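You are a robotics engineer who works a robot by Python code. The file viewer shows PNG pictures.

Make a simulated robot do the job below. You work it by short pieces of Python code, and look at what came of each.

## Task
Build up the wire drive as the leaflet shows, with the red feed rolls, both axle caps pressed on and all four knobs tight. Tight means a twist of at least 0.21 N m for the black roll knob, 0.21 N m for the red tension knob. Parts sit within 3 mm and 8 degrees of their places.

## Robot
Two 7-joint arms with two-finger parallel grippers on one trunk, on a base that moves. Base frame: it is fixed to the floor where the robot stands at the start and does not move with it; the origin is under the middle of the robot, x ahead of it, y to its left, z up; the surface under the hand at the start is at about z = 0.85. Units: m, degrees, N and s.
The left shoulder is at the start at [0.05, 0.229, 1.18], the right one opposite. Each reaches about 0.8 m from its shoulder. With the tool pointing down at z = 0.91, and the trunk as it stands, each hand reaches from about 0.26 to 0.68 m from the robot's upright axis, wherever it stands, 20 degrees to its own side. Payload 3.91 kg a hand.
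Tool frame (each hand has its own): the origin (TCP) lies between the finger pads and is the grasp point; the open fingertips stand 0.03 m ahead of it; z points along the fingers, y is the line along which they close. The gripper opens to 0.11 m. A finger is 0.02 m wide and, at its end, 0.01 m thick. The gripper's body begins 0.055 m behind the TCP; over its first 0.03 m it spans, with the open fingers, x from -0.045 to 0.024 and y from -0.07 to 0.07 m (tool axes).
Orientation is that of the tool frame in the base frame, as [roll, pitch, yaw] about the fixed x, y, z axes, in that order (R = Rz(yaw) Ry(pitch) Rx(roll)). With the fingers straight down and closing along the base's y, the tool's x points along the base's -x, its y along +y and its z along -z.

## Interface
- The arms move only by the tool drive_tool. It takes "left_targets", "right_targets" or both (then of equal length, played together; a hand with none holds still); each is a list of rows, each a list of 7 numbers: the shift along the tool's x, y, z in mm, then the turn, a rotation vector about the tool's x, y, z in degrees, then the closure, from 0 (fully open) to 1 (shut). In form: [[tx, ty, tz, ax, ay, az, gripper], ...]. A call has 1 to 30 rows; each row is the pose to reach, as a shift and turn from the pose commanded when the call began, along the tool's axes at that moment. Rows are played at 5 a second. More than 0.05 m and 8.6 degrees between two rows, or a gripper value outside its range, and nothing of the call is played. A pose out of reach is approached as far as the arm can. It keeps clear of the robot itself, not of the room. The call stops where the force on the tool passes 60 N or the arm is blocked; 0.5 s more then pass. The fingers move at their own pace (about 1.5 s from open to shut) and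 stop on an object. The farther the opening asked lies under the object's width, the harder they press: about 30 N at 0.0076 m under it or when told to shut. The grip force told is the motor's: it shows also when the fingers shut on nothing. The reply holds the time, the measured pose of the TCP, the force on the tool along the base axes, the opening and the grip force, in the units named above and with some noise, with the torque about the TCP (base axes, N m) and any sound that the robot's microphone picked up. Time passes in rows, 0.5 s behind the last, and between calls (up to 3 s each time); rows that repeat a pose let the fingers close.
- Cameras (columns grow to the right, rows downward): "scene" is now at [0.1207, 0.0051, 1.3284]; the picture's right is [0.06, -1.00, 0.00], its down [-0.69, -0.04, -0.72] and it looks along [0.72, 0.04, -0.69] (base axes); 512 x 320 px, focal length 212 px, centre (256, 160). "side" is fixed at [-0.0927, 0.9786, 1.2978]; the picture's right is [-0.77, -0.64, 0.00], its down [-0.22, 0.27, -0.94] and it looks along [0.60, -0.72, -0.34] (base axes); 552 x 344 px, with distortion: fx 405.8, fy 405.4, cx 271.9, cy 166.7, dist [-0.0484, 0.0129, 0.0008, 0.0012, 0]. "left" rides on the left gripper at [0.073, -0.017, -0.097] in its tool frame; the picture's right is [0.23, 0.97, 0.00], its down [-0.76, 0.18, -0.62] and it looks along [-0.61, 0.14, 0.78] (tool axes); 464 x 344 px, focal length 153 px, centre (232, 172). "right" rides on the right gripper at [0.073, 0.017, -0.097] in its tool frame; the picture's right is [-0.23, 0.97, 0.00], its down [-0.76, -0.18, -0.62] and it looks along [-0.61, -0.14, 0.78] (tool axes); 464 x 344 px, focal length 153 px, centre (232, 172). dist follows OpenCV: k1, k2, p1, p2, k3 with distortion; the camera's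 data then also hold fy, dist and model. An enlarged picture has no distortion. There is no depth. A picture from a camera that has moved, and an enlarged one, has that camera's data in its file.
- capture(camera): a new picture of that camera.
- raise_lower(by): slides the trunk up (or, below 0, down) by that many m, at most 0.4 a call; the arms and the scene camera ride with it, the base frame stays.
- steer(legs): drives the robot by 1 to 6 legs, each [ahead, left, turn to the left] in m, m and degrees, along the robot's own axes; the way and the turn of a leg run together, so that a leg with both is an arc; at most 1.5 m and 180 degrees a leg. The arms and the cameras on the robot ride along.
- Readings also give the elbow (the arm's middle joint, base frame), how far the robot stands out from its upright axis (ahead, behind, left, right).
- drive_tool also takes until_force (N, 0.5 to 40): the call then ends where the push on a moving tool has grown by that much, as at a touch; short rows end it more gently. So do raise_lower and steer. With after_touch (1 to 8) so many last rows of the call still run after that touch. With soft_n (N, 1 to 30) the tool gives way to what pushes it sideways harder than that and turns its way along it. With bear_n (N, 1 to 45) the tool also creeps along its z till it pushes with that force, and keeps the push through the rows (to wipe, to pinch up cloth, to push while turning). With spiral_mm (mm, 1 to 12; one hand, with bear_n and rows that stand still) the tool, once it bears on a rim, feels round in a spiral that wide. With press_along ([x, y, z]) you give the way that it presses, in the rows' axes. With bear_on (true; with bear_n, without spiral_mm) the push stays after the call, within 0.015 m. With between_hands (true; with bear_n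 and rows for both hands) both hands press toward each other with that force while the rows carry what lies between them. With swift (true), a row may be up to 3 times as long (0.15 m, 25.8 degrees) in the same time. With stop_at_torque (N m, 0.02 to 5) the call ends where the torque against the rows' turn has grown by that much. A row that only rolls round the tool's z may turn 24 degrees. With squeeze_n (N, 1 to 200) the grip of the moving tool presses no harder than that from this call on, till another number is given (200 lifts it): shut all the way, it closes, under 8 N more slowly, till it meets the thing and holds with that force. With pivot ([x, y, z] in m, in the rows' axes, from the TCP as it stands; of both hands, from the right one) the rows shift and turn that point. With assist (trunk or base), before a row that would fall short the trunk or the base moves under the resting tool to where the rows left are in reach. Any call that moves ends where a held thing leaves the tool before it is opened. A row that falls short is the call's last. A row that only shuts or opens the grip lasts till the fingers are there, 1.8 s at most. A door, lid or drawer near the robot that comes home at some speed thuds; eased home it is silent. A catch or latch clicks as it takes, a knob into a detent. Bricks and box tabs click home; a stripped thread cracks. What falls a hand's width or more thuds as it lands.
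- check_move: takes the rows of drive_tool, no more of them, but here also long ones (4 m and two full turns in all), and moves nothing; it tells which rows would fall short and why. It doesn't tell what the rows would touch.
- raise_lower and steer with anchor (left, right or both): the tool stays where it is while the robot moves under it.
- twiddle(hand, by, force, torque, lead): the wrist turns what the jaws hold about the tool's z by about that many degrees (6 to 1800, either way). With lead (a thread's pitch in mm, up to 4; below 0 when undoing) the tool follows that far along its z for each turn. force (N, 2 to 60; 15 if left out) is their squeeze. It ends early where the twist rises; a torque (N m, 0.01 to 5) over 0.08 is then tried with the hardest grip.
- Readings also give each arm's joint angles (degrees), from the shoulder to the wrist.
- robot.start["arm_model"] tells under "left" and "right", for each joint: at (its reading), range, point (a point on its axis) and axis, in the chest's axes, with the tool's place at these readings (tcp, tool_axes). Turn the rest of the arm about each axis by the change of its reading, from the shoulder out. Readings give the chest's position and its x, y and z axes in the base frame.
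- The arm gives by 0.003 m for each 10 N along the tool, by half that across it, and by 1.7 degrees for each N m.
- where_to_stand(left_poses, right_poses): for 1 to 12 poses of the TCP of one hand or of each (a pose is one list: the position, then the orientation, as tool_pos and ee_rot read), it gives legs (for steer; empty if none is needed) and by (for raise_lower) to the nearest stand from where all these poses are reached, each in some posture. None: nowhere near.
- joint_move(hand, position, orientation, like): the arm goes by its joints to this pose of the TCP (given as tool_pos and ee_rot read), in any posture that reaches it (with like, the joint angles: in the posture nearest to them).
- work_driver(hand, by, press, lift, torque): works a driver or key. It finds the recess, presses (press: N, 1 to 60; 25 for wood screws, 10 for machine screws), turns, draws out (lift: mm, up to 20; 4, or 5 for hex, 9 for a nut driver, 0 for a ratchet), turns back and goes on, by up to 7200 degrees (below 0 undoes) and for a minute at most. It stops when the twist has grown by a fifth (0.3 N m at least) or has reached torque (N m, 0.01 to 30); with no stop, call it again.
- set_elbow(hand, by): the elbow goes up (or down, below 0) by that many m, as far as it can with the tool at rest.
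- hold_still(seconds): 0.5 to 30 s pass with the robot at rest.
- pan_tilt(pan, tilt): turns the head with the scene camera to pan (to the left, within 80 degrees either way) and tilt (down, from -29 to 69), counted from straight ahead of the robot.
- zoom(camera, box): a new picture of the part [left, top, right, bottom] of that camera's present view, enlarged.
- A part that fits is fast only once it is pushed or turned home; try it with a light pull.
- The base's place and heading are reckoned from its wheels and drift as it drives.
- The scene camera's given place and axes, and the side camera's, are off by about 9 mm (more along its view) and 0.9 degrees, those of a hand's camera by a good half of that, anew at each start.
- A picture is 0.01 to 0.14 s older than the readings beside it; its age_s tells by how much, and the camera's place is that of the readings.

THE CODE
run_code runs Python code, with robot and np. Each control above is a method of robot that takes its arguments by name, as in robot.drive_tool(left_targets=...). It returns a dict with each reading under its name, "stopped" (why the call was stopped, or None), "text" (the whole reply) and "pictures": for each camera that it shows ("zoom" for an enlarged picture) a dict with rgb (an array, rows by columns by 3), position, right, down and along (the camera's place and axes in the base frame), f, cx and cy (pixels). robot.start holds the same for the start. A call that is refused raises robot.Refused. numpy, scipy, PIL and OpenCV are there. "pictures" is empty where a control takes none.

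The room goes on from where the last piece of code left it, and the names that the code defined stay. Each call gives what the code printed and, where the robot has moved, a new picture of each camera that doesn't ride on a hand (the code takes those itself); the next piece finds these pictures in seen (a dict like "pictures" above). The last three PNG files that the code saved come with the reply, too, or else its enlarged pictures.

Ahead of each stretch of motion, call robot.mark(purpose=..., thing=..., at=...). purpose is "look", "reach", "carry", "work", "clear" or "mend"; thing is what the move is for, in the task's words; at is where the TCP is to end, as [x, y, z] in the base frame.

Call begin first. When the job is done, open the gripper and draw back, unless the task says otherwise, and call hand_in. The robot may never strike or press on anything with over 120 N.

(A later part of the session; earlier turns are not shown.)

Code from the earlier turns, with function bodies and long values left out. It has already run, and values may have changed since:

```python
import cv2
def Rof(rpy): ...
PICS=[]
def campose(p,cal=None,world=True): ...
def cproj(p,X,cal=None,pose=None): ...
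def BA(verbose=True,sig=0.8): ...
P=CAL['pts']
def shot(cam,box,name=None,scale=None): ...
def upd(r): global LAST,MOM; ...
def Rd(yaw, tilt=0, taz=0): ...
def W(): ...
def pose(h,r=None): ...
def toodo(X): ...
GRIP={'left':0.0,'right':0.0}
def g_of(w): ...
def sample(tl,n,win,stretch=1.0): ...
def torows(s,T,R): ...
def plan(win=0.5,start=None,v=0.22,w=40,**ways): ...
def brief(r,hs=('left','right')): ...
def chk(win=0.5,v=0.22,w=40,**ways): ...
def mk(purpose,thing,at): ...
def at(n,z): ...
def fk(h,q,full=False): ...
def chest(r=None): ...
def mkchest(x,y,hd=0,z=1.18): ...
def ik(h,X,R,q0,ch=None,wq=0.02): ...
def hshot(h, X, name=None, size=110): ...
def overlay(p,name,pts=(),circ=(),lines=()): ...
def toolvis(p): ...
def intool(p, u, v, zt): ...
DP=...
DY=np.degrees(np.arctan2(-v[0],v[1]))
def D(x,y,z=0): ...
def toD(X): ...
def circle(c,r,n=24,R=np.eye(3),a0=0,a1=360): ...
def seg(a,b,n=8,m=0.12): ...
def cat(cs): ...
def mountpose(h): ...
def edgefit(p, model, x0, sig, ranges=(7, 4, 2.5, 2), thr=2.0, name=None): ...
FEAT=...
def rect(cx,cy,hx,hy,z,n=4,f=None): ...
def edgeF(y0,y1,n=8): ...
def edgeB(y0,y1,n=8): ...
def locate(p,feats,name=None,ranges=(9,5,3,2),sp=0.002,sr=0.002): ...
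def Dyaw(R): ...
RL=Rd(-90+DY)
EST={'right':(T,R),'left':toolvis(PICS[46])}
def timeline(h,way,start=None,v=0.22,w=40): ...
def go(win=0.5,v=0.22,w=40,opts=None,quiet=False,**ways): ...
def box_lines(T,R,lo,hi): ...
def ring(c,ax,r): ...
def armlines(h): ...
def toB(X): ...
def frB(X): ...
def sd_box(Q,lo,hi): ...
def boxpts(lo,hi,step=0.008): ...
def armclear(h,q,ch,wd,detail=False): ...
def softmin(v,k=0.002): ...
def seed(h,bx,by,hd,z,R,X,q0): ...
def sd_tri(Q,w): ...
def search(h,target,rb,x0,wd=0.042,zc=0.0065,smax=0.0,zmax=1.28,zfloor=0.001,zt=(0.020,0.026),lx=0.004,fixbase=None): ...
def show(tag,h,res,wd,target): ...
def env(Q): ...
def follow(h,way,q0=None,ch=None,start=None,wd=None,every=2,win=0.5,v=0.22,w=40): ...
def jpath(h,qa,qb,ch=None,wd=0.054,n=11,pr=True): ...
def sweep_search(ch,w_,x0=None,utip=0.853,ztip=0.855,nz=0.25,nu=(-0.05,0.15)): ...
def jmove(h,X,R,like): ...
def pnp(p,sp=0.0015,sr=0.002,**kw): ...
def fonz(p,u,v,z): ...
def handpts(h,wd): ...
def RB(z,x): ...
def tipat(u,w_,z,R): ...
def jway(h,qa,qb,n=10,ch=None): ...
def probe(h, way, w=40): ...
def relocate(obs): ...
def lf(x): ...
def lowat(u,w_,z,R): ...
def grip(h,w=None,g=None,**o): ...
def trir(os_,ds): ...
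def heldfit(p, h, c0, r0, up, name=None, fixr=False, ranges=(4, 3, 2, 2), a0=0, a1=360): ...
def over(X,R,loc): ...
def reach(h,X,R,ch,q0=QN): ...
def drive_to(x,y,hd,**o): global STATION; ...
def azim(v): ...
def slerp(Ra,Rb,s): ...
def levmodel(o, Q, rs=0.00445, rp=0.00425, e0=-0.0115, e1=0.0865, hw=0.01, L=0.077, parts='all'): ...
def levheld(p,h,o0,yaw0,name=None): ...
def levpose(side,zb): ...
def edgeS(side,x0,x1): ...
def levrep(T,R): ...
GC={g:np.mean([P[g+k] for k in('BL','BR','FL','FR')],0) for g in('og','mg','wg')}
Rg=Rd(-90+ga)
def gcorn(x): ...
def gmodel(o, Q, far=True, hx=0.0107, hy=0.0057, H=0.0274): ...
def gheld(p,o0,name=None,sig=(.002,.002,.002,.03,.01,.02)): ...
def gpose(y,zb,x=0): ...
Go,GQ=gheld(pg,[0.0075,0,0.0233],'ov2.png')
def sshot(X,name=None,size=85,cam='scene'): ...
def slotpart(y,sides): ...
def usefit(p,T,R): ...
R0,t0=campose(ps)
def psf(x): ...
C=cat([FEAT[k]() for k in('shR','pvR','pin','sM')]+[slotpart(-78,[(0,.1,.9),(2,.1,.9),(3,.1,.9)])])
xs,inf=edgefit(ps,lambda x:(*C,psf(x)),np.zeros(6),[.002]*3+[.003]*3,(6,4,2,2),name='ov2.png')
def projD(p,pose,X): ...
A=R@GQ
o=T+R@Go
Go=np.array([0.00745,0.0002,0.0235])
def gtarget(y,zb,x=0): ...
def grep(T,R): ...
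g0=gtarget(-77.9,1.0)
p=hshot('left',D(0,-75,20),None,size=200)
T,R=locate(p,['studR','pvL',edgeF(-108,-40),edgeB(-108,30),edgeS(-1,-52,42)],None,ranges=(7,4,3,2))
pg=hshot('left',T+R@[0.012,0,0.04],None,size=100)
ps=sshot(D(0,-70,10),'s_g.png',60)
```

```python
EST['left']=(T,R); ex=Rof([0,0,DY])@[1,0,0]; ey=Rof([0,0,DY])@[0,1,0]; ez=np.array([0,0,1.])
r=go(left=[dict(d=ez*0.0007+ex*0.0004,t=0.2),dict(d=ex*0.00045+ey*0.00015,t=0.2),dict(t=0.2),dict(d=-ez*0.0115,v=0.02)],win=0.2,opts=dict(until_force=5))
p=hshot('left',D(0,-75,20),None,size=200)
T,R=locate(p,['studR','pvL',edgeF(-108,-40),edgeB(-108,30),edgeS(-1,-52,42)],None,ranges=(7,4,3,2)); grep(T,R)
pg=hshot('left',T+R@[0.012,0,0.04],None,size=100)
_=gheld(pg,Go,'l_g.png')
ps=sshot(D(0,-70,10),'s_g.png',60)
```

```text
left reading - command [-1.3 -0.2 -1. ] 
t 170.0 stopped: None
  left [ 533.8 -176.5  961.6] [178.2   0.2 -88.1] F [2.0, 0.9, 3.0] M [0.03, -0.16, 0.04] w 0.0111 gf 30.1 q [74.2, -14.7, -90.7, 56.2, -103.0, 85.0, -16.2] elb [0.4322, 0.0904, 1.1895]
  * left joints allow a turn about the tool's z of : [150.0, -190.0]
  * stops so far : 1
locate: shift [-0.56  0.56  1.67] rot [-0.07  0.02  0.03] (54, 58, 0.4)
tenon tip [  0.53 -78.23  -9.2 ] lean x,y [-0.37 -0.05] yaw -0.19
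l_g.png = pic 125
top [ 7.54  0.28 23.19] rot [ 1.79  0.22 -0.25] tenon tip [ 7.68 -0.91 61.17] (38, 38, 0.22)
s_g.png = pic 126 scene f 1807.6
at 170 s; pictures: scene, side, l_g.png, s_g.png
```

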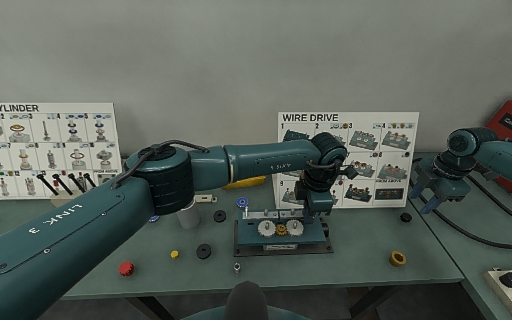

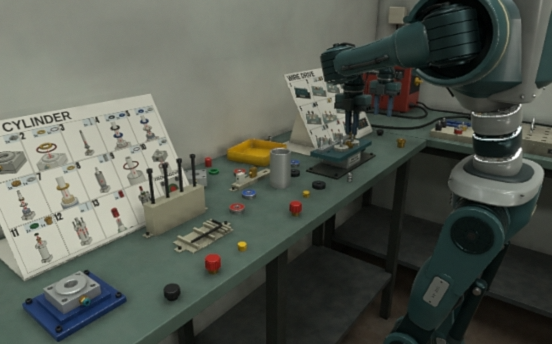

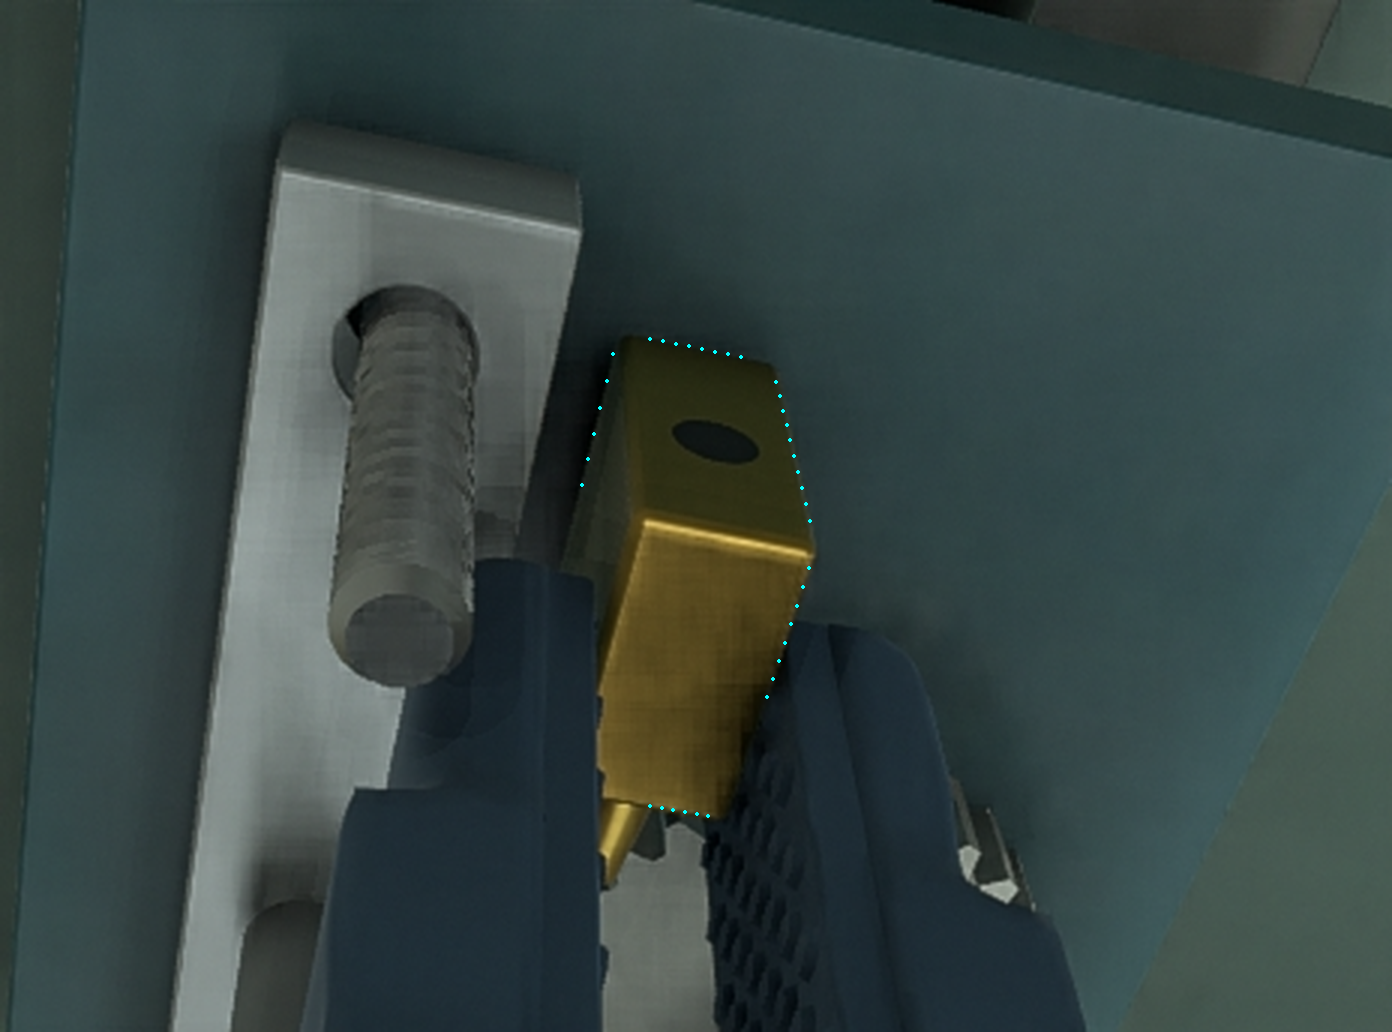

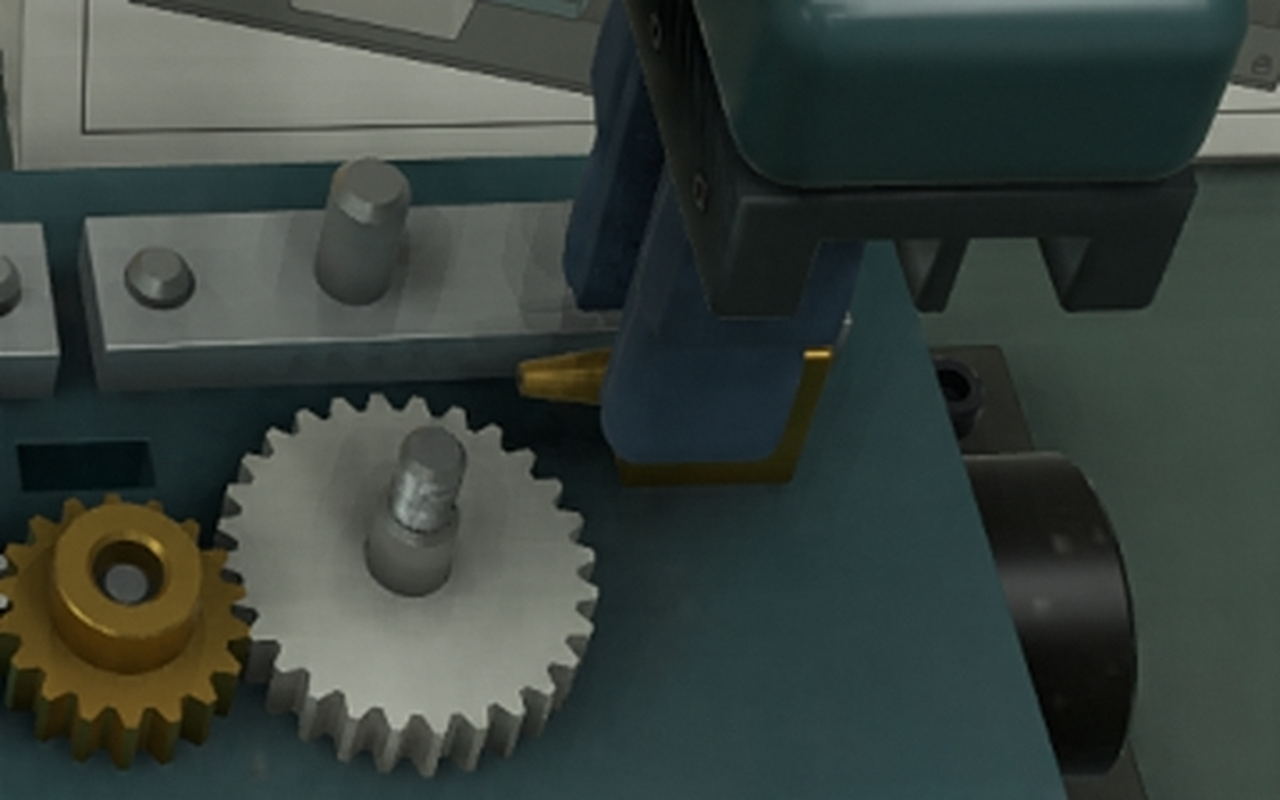

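```python
EST['left']=(T,R)
GM=GC['mg']+[0.001,0,0.0225]
wl=[dict(d=[0,0,0.015],v=0.08),dict(d=[0,0.002,0.03],v=0.18,w=0.026),dict(p=D(5,-20,105),R=Rg),dict(p=[0.625,0.07,1.01]),dict(p=GM+[0.002,-0.025,0.07]),dict(p=GM+[0,0,0.022],v=0.13)]
q,st=follow('left',wl,every=2)
mk('clear','outlet guide',T+[0,0,0.045]); grip('left',0.019)
mk('reach','middle guide',GM); r=go(left=wl)
p=hshot('left',GC['mg'],None,size=100)
def gtool(p,X):
    T,R=toolvis(p); return R.T@(np.array(X)-T)
o,Q=gheld(p,gtool(p,GC['mg']+[0.001,0,0]),'ov.png',sig=(.003,.003,.003,.003,.003,.02))
ps=sshot(D(0,-40,10),'s_g.png',80)
```

```text
2 [ 527. -198.  979.] [  75.  -14.  -89.   57. -103.   87.  -16.] err 0.0 elb [ 436.   85. 1194.] restH -10.8 zmin 0.9488
4 [ 533. -154. 1015.] [  79.   -5.  -87.   71. -101.   90.  -12.] err 0.0 elb [ 455.  135. 1210.] restH 25.0 zmin 0.9845
6 [ 567.  -75. 1015.] [  79.    9.  -87.   79. -101.   89.  -17.] err 0.0 elb [ 461.  206. 1213.] restH 25.1 zmin 0.9847
8 [ 607.    4. 1012.] [ 81.  19. -89.  80. -98.  87. -27.] err 0.0 elb [ 455.  263. 1221.] restH 46.7 zmin 0.9816
10 [641.  83. 998.] [ 80.  27. -89.  76. -98.  85. -38.] err 0.0 elb [ 442.  305. 1219.] restH 21.8 zmin 0.9675
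12 [657. 137. 963.] [ 76.  31. -89.  72. -99.  81. -46.] err 0.0 elb [ 429.  327. 1205.] restH 24.5 zmin 0.9328
14 [657. 152. 935.] [  74.   32.  -89.   70. -100.   78.  -49.] err 0.0 elb [ 424.  331. 1192.] restH 23.8 zmin 0.9054
15 [657. 152. 935.] [  73.   32.  -89.   70. -100.   78.  -49.] err 0.0 elb [ 424.  331. 1192.] restH 23.8 zmin 0.9051
left width 0.0192 force 0.1 F [0.3, -0.9, 0.5] t 171.0 None
left reading - command [ 1.3  0.8 -2. ] 
t 174.4 stopped: None
  left [651.4 179.3 933.1] [179.7   0.  -87.9] F [-0.2, -0.8, -0.6] M [0.01, -0.01, 0.02] w 0.0259 gf 0.0 q [73.0, 32.2, -88.2, 69.3, -100.8, 78.4, -49.5] elb [0.4133, 0.3383, 1.189]
  * left joints allow a turn about the tool's z of : [120.0, -220.0]
  * stops so far : 1
ov.png = pic 127
top [ 1.49  0.46 42.87] rot [-0.07  0.01  0.12] tenon tip [ 1.5   0.51 80.87] (37, 38, 0.39)
s_g.png = pic 128 scene f 1355.7
at 174 s; pictures: scene, side, ov.png, s_g.png
```

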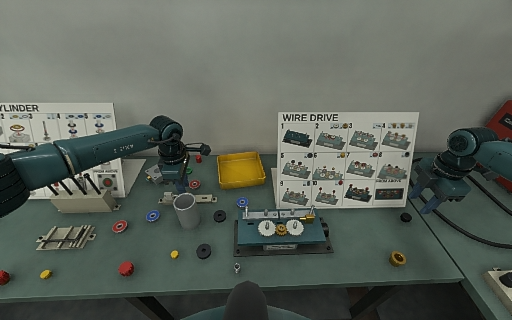

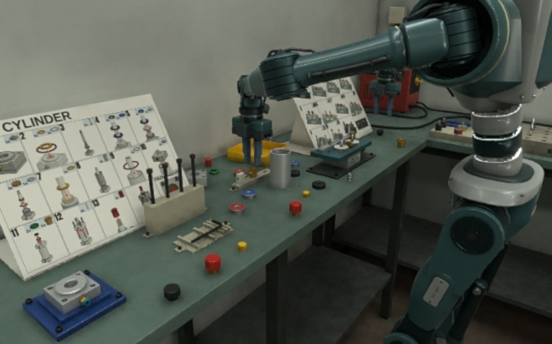

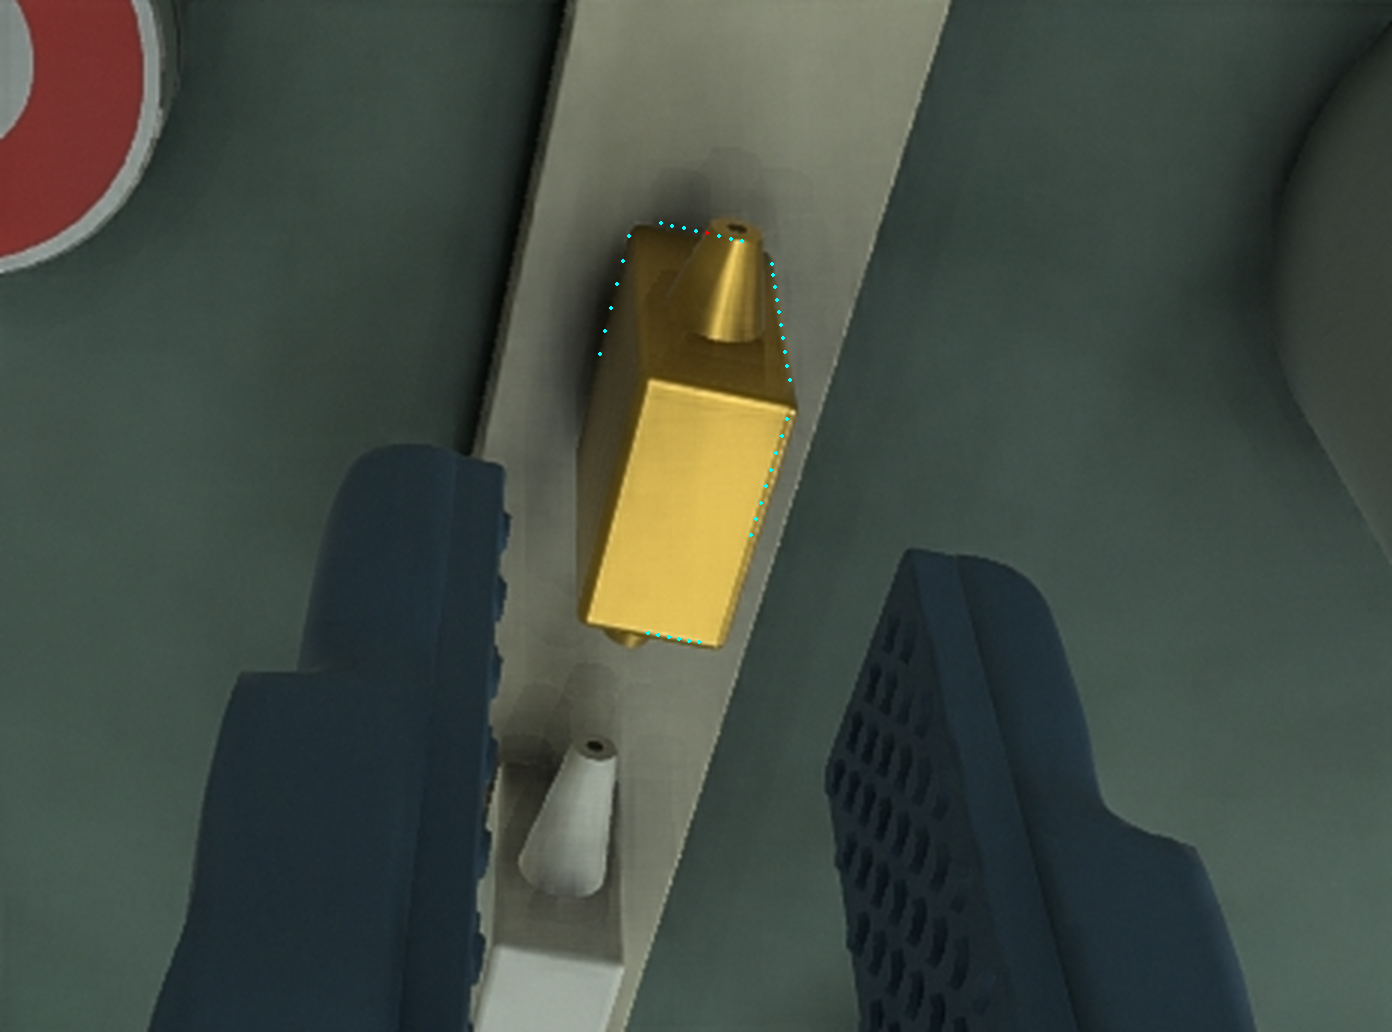

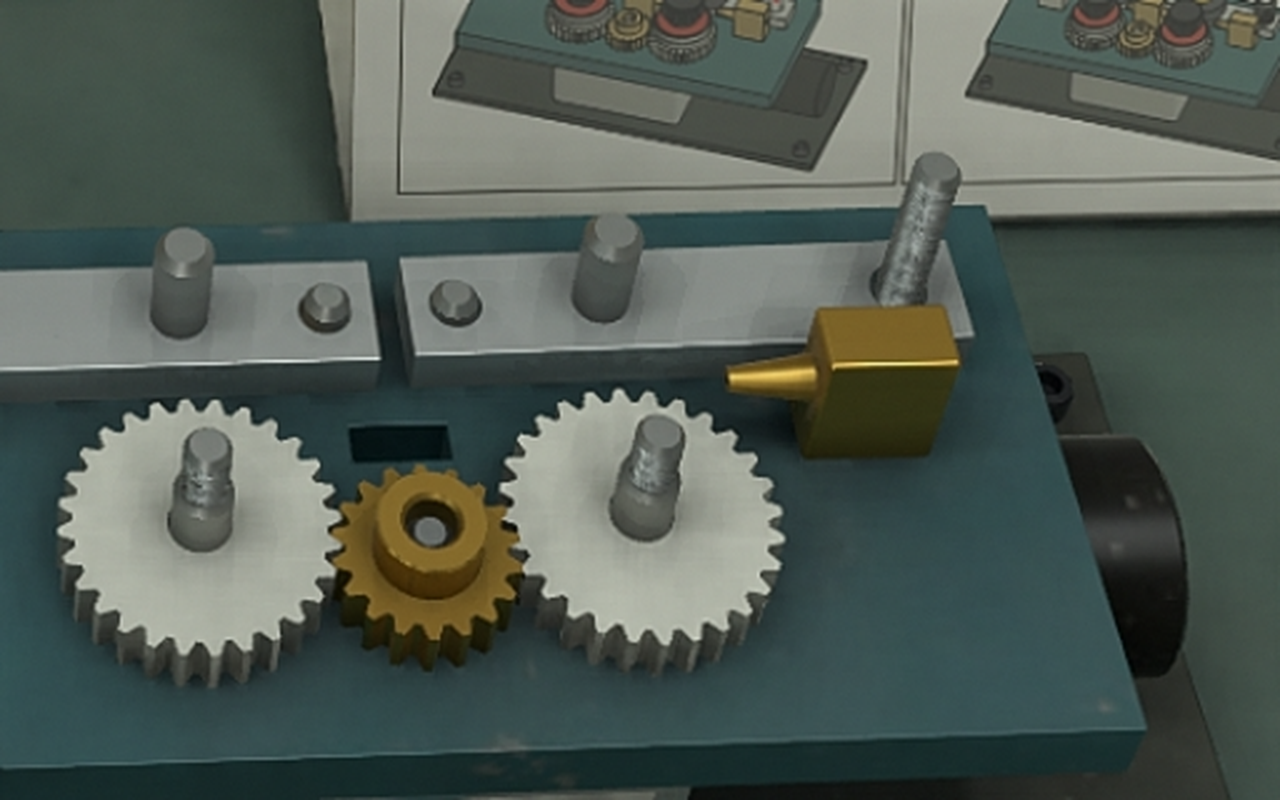

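```python
def gmodel(o,Q,nose=False,holder=False,hx=0.0107,hy=0.00570,H=0.0274,near=None):
    X=lambda a,b,c:o+Q@np.array([a,b,c+0.0003])
    cs=[seg(X(hx,-hy,H),X(hx,hy,H),8,.2) if not nose else seg(X(hx,-hy*.75,H),X(hx,-hy*.15,H),6,0),seg(X(hx,hy,0),X(hx,hy,H*(.8 if nose else 1)),10),seg(X(-hx,-hy*(-.1 if nose else .2),0),X(-hx,hy,0),6,.2),seg(X(hx,-hy,H),X(-hx*.3,-hy,H),6)]
    if near: cs.append(seg(X(hx,hy,0),X(near,hy,0),8))
    if holder: cs+=[seg(X(.022,s*.014,.0277),X(-.004 if s<0 else -.03,s*.014,.0277),10) for s in(-1,1)]
    return cat(cs)
def gheld(p,o0,name=None,sig=(.002,.002,.002,.03,.01,.02),**kw):
    x,inf=edgefit(p,lambda x:(*gmodel(x[:3],cv2.Rodrigues(np.array(x[3:]))[0],**kw),mountpose('left')),[*o0,0,0,0],sig,ranges=(8,5,3,2,2),name=name)
    Q=cv2.Rodrigues(np.array(x[3:]))[0];print('top',(x[:3]*1000).round(2),'rot',np.degrees(x[3:]).round(2),'tenon tip',((x[:3]+Q@[0,0,.037])*1000).round(2),inf); return x[:3],Q
sg=(.003,.003,.003,.003,.003,.02)
_=gheld(PICS[113],[0.0074,-0.0017,0.0236],None,sig=sg,holder=True)
o,Q=gheld(PICS[127],[0.001,0.0005,0.043],'ov.png',sig=sg,nose=True,holder=True)
```

```text
top [ 7.27 -1.49 23.92] rot [-0.02  0.02  0.19] tenon tip [ 7.28 -1.48 60.92] (50, 50, 0.19)
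ov.png = pic 127
top [ 0.58  0.94 44.25] rot [ 0.01 -0.01 -0.  ] tenon tip [ 0.58  0.93 81.25] (48, 48, 0.18)
at 174 s; pictures: ov.png
```

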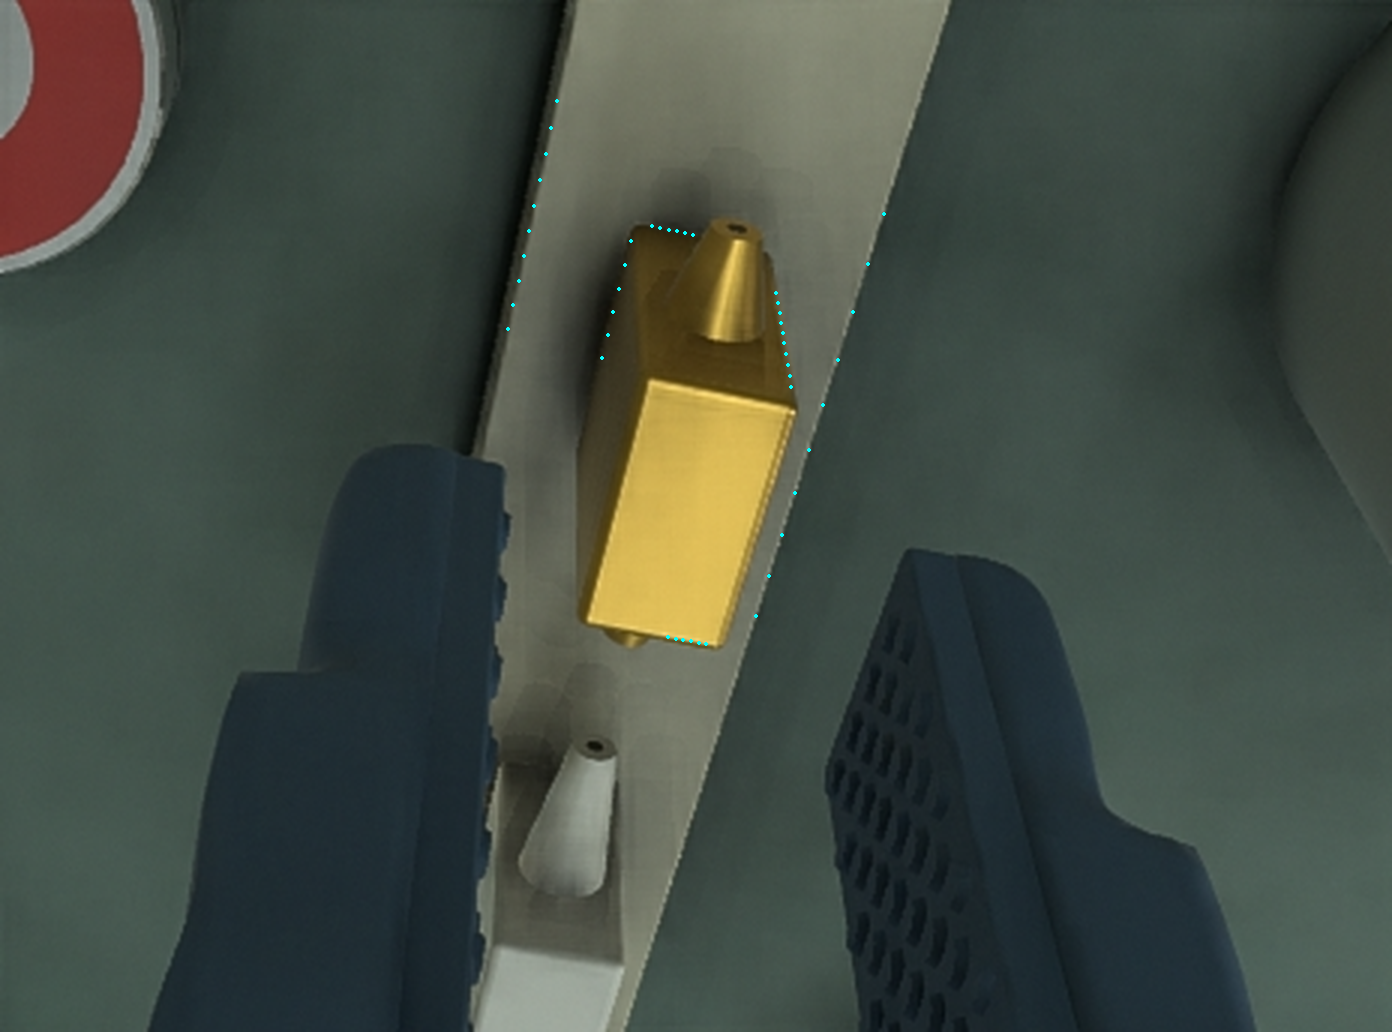

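```python
def gtake(o,want,nose,kw={}):
    Tl,Rl=EST['left']; G=Tl+Rl@(o-want)
    go(left=[dict(p=G+[0,0,0.009],w=0.022,v=0.06),dict(p=G,v=0.04)],win=0.4)
    p=hshot('left',G+Rl@(want+[0.004,0,0.012]),None,size=100)
    o2,_=gheld(p,want,'ov.png',sig=sg,nose=nose,holder=True); return o2
o2=gtake(o,np.array([0,0.00035,0.0225]),True)
```

```text
left reading - command [-0.4 -1.8 -2. ] 
t 176.0 stopped: None
  left [649.2 176.  911.3] [179.6   0.  -87.8] F [-1.0, 1.2, 0.3] M [-0.02, 0.0, 0.0] w 0.0222 gf 0.1 q [71.0, 31.0, -88.8, 67.3, -101.7, 76.1, -49.8] elb [0.4118, 0.3339, 1.1767]
  * left joints allow a turn about the tool's z of : [120.0, -220.0]
  * stops so far : 1
ov.png = pic 129
top [-1.74 -0.64 22.34] rot [ 0.05 -0.02  0.02] tenon tip [-1.75 -0.67 59.34] (47, 48, 0.18)
at 176 s; pictures: scene, side, ov.png
```

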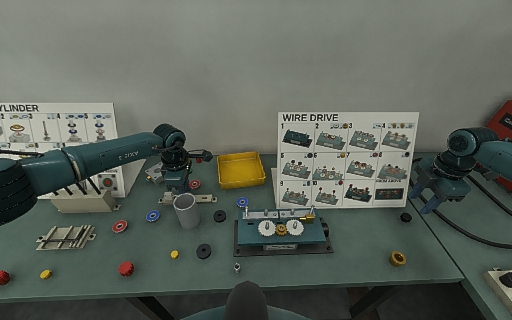

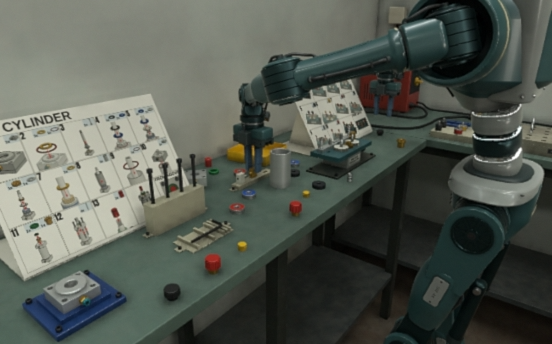

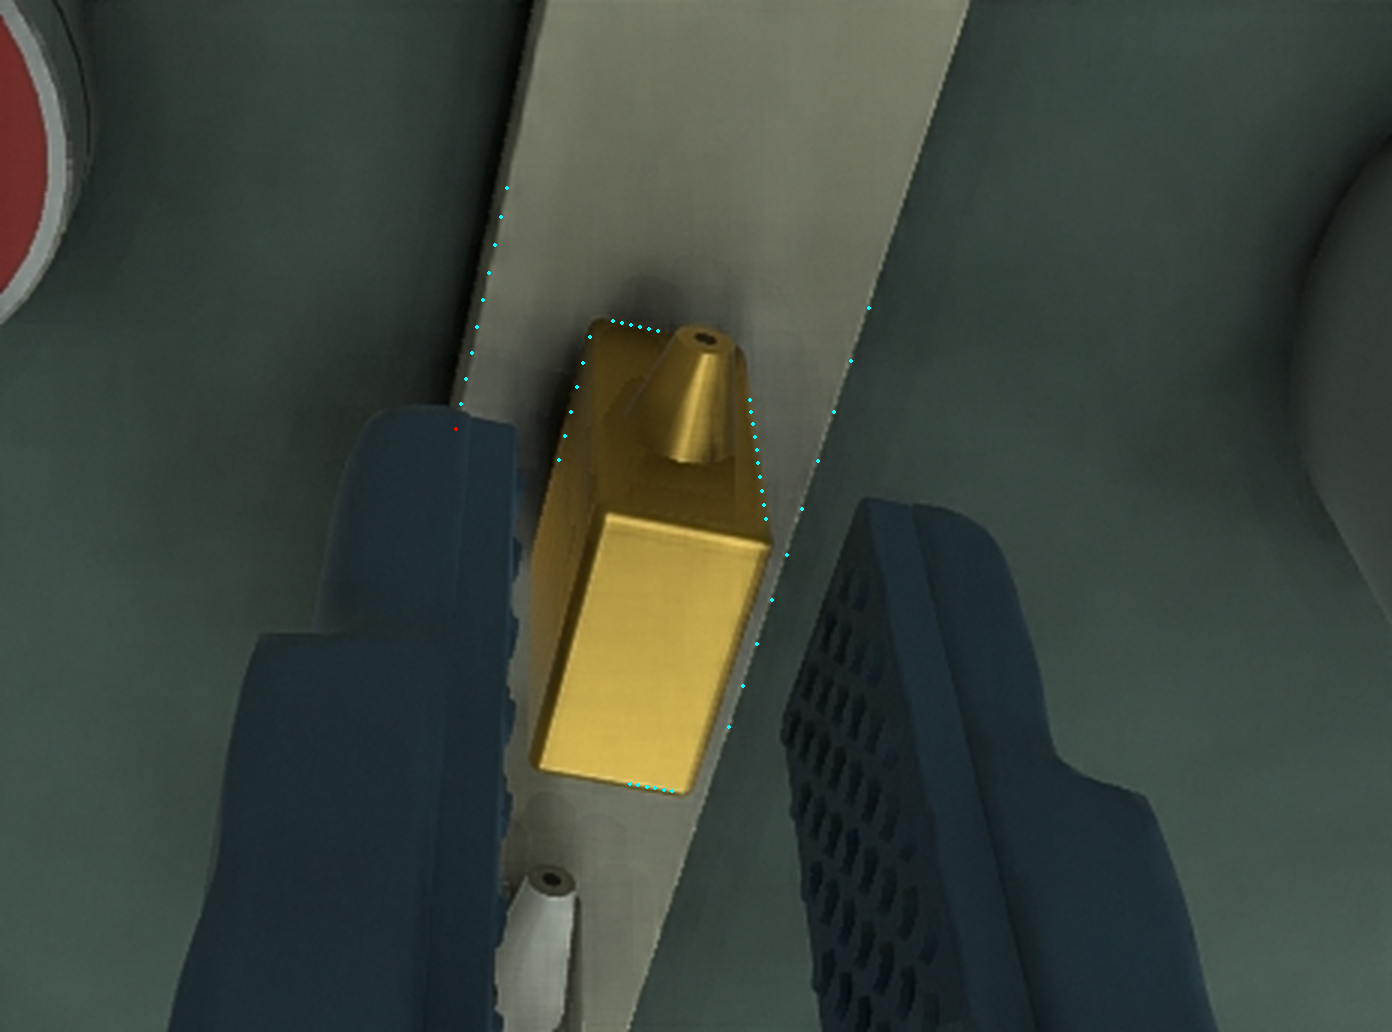

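```python
def gclose(o2,nose):
    dy=o2[1]-0.00035
    r=upd(robot.drive_tool(left_targets=[[0,dy*1000,0,0,0,0,GRIP['left']],[0,dy*1000,0,0,0,0,GRIP['left']],[0,dy*1000,0,0,0,0,1]])); GRIP['left']=1
    Tl,Rl=EST['left'];EST['left']=(Tl+Rl@[0,dy,0],Rl);print('width',r['left_grip_width'],r['left_finger_force'],r['left_wrist_force'])
    p=hshot('left',EST['left'][0]+Rl@(o2+[0.004,0,0.012]),None,size=100)
    return gheld(p,o2-[0,dy,0],'ov.png',sig=(.001,.001,.0003,.03,.003,.02),nose=nose)
Go,GQ=gclose(o2,True)
```

```text
width 0.0115 30.0 [1.6, -0.4, -0.1]
ov.png = pic 130
top [-2.02  0.55 22.16] rot [0.85 0.03 0.82] tenon tip [-1.99 -0.   59.16] (26, 28, 0.49)
at 177 s; pictures: scene, side, ov.png
```

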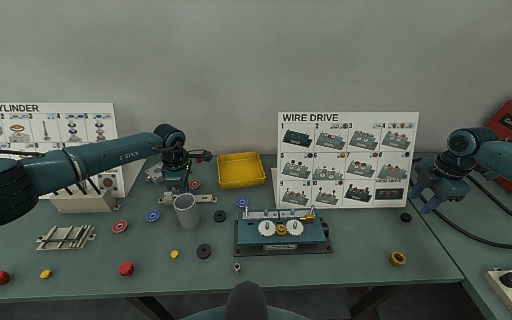

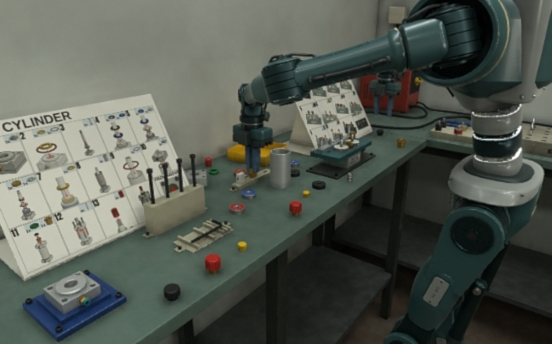

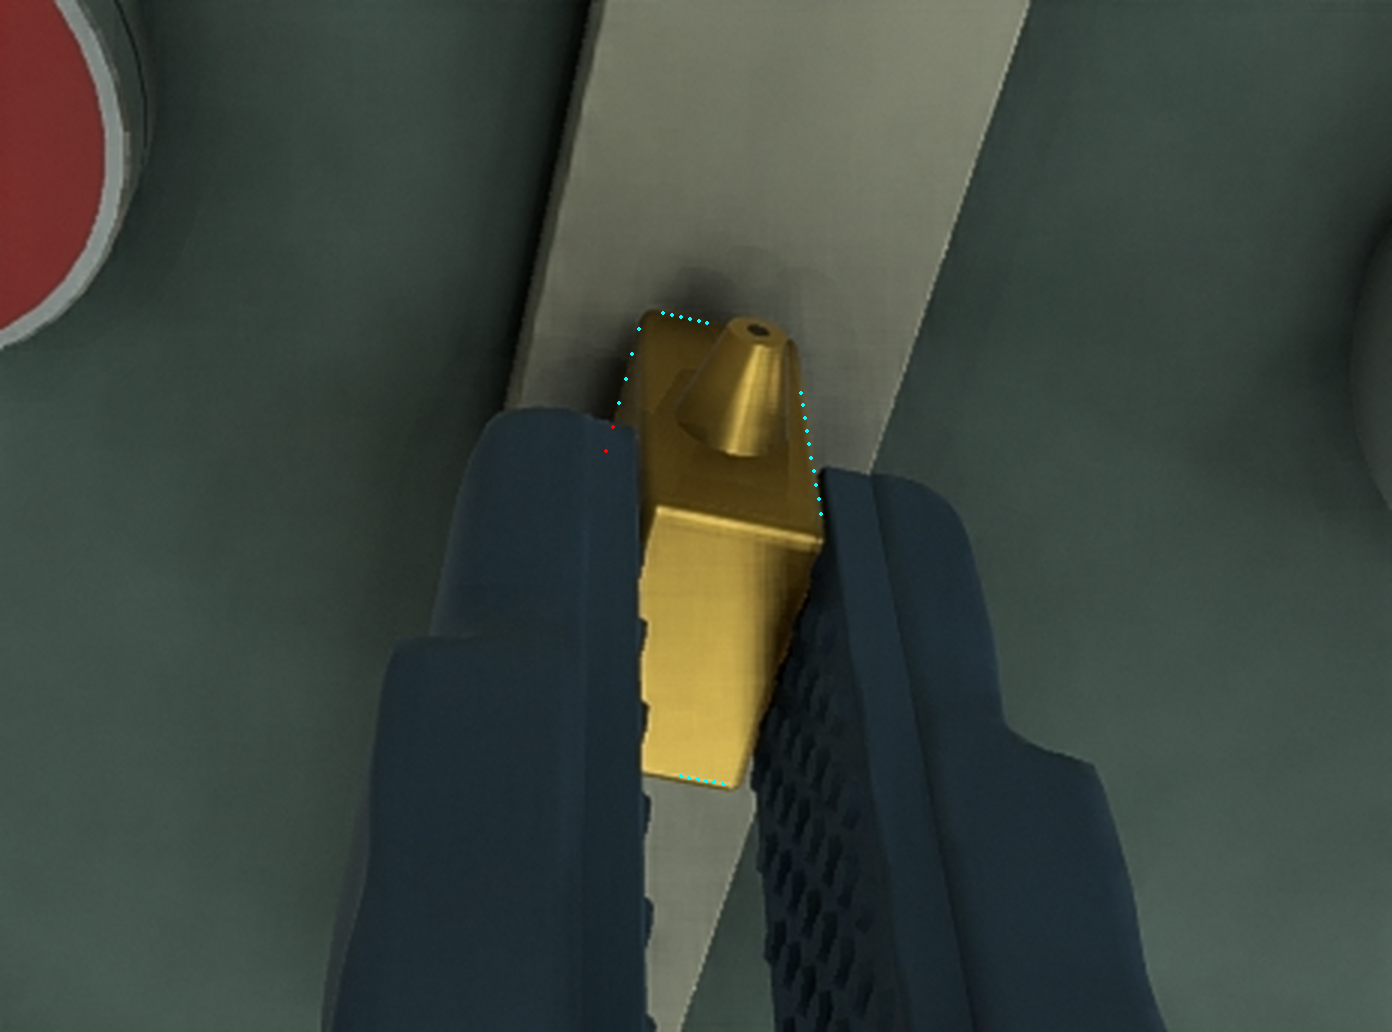

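```python
Go=np.array([-0.002,0.0002,0.0222]);GQ=np.eye(3)
def gcarry(y,side):
    w=[dict(d=[0,0,0.02],v=0.06),dict(d=[0.002,-0.008,0.045],v=0.18)]+side+[dict(**gtarget(y+3,48),v=0.2),dict(p=gtarget(y,30)['p'],v=0.12),dict(p=gtarget(y,10)['p'],v=0.07),dict(p=gtarget(y,3)['p'],v=0.03)]
    return w
wg=gcarry(0,[dict(p=[0.645,0.085,1.02],R=RL),dict(p=gtarget(70,62,22)['p'])])
q,st=follow('left',wg,every=2,wd=0.012)
mk('carry','middle guide',gtarget(0,-9)['p'])
r=go(left=wg)
p=hshot('left',D(0,-15,15),None,size=260)
overlay(p,'ov.png',pts=[P[k] for k in DP])
pg=hshot('left',EST['left'][0]+RL@[0.004,0,0.04],None,size=100)
o,Q=gheld(pg,Go,'ov2.png',sig=(.001,.001,.0003,.03,.003,.005),nose=True)
ps=sshot(D(0,0,10),'s_g.png',60)
```

```text
2 [657. 152. 923.] [  72.   31.  -88.   68. -102.   77.  -49.] err 0.0 elb [ 423.  327. 1183.] restH 26.7 zmin 0.8927
4 [658. 140. 969.] [  75.   32.  -85.   72. -102.   83.  -47.] err 0.0 elb [ 427.  328. 1198.] restH 33.2 zmin 0.9392
6 [ 647.   73. 1012.] [  79.   25.  -84.   74. -100.   88.  -39.] err 0.0 elb [ 445.  295. 1215.] restH 43.2 zmin 0.9818
8 [ 601.    4. 1026.] [  80.   20.  -85.   82. -100.   90.  -26.] err 0.0 elb [ 454.  266. 1217.] restH 55.8 zmin 0.9965
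10 [ 550.  -65. 1031.] [  80.   12.  -86.   86. -100.   91.  -13.] err 0.0 elb [ 461.  223. 1218.] restH 41.1 zmin 1.0007
12 [ 528. -124. 1011.] [  79.    2.  -89.   80. -101.   89.   -9.] err 0.0 elb [ 460.  169. 1212.] restH 21.4 zmin 0.981
14 [ 526. -129.  982.] [  77.    0.  -91.   77. -103.   86.  -10.] err 0.0 elb [ 456.  162. 1197.] restH -7.2 zmin 0.9523
16 [ 526. -129.  975.] [  76.    0.  -91.   77. -103.   85.  -10.] err 0.0 elb [ 455.  162. 1194.] restH -14.8 zmin 0.9448
17 [ 526. -129.  975.] [  76.    0.  -91.   77. -103.   85.  -10.] err 0.0 elb [ 455.  162. 1194.] restH -14.8 zmin 0.9448
left reading - command [-0.6  0.2 -6. ] (took the reading)
t 180.7 stopped: None
  left [ 530.4 -107.9  968.8] [179.6   0.  -87.8] F [0.7, -0.2, -0.6] M [0.03, -0.02, -0.05] w 0.0114 gf 29.8 q [75.3, 0.5, -91.0, 76.7, -103.7, 85.6, -10.5] elb [0.4499, 0.1739, 1.1912]
  * left joints allow a turn about the tool's z of : [160.0, -210.0]
  * stops so far : 1
ov.png = pic 131 left
ov2.png = pic 132
top [-1.72  0.73 22.09] rot [1.01 0.02 0.03] tenon tip [-1.71  0.08 59.09] (26, 28, 0.58)
s_g.png = pic 133 scene f 1807.6
at 181 s; pictures: scene, side, ov.png, ov2.png, s_g.png
```

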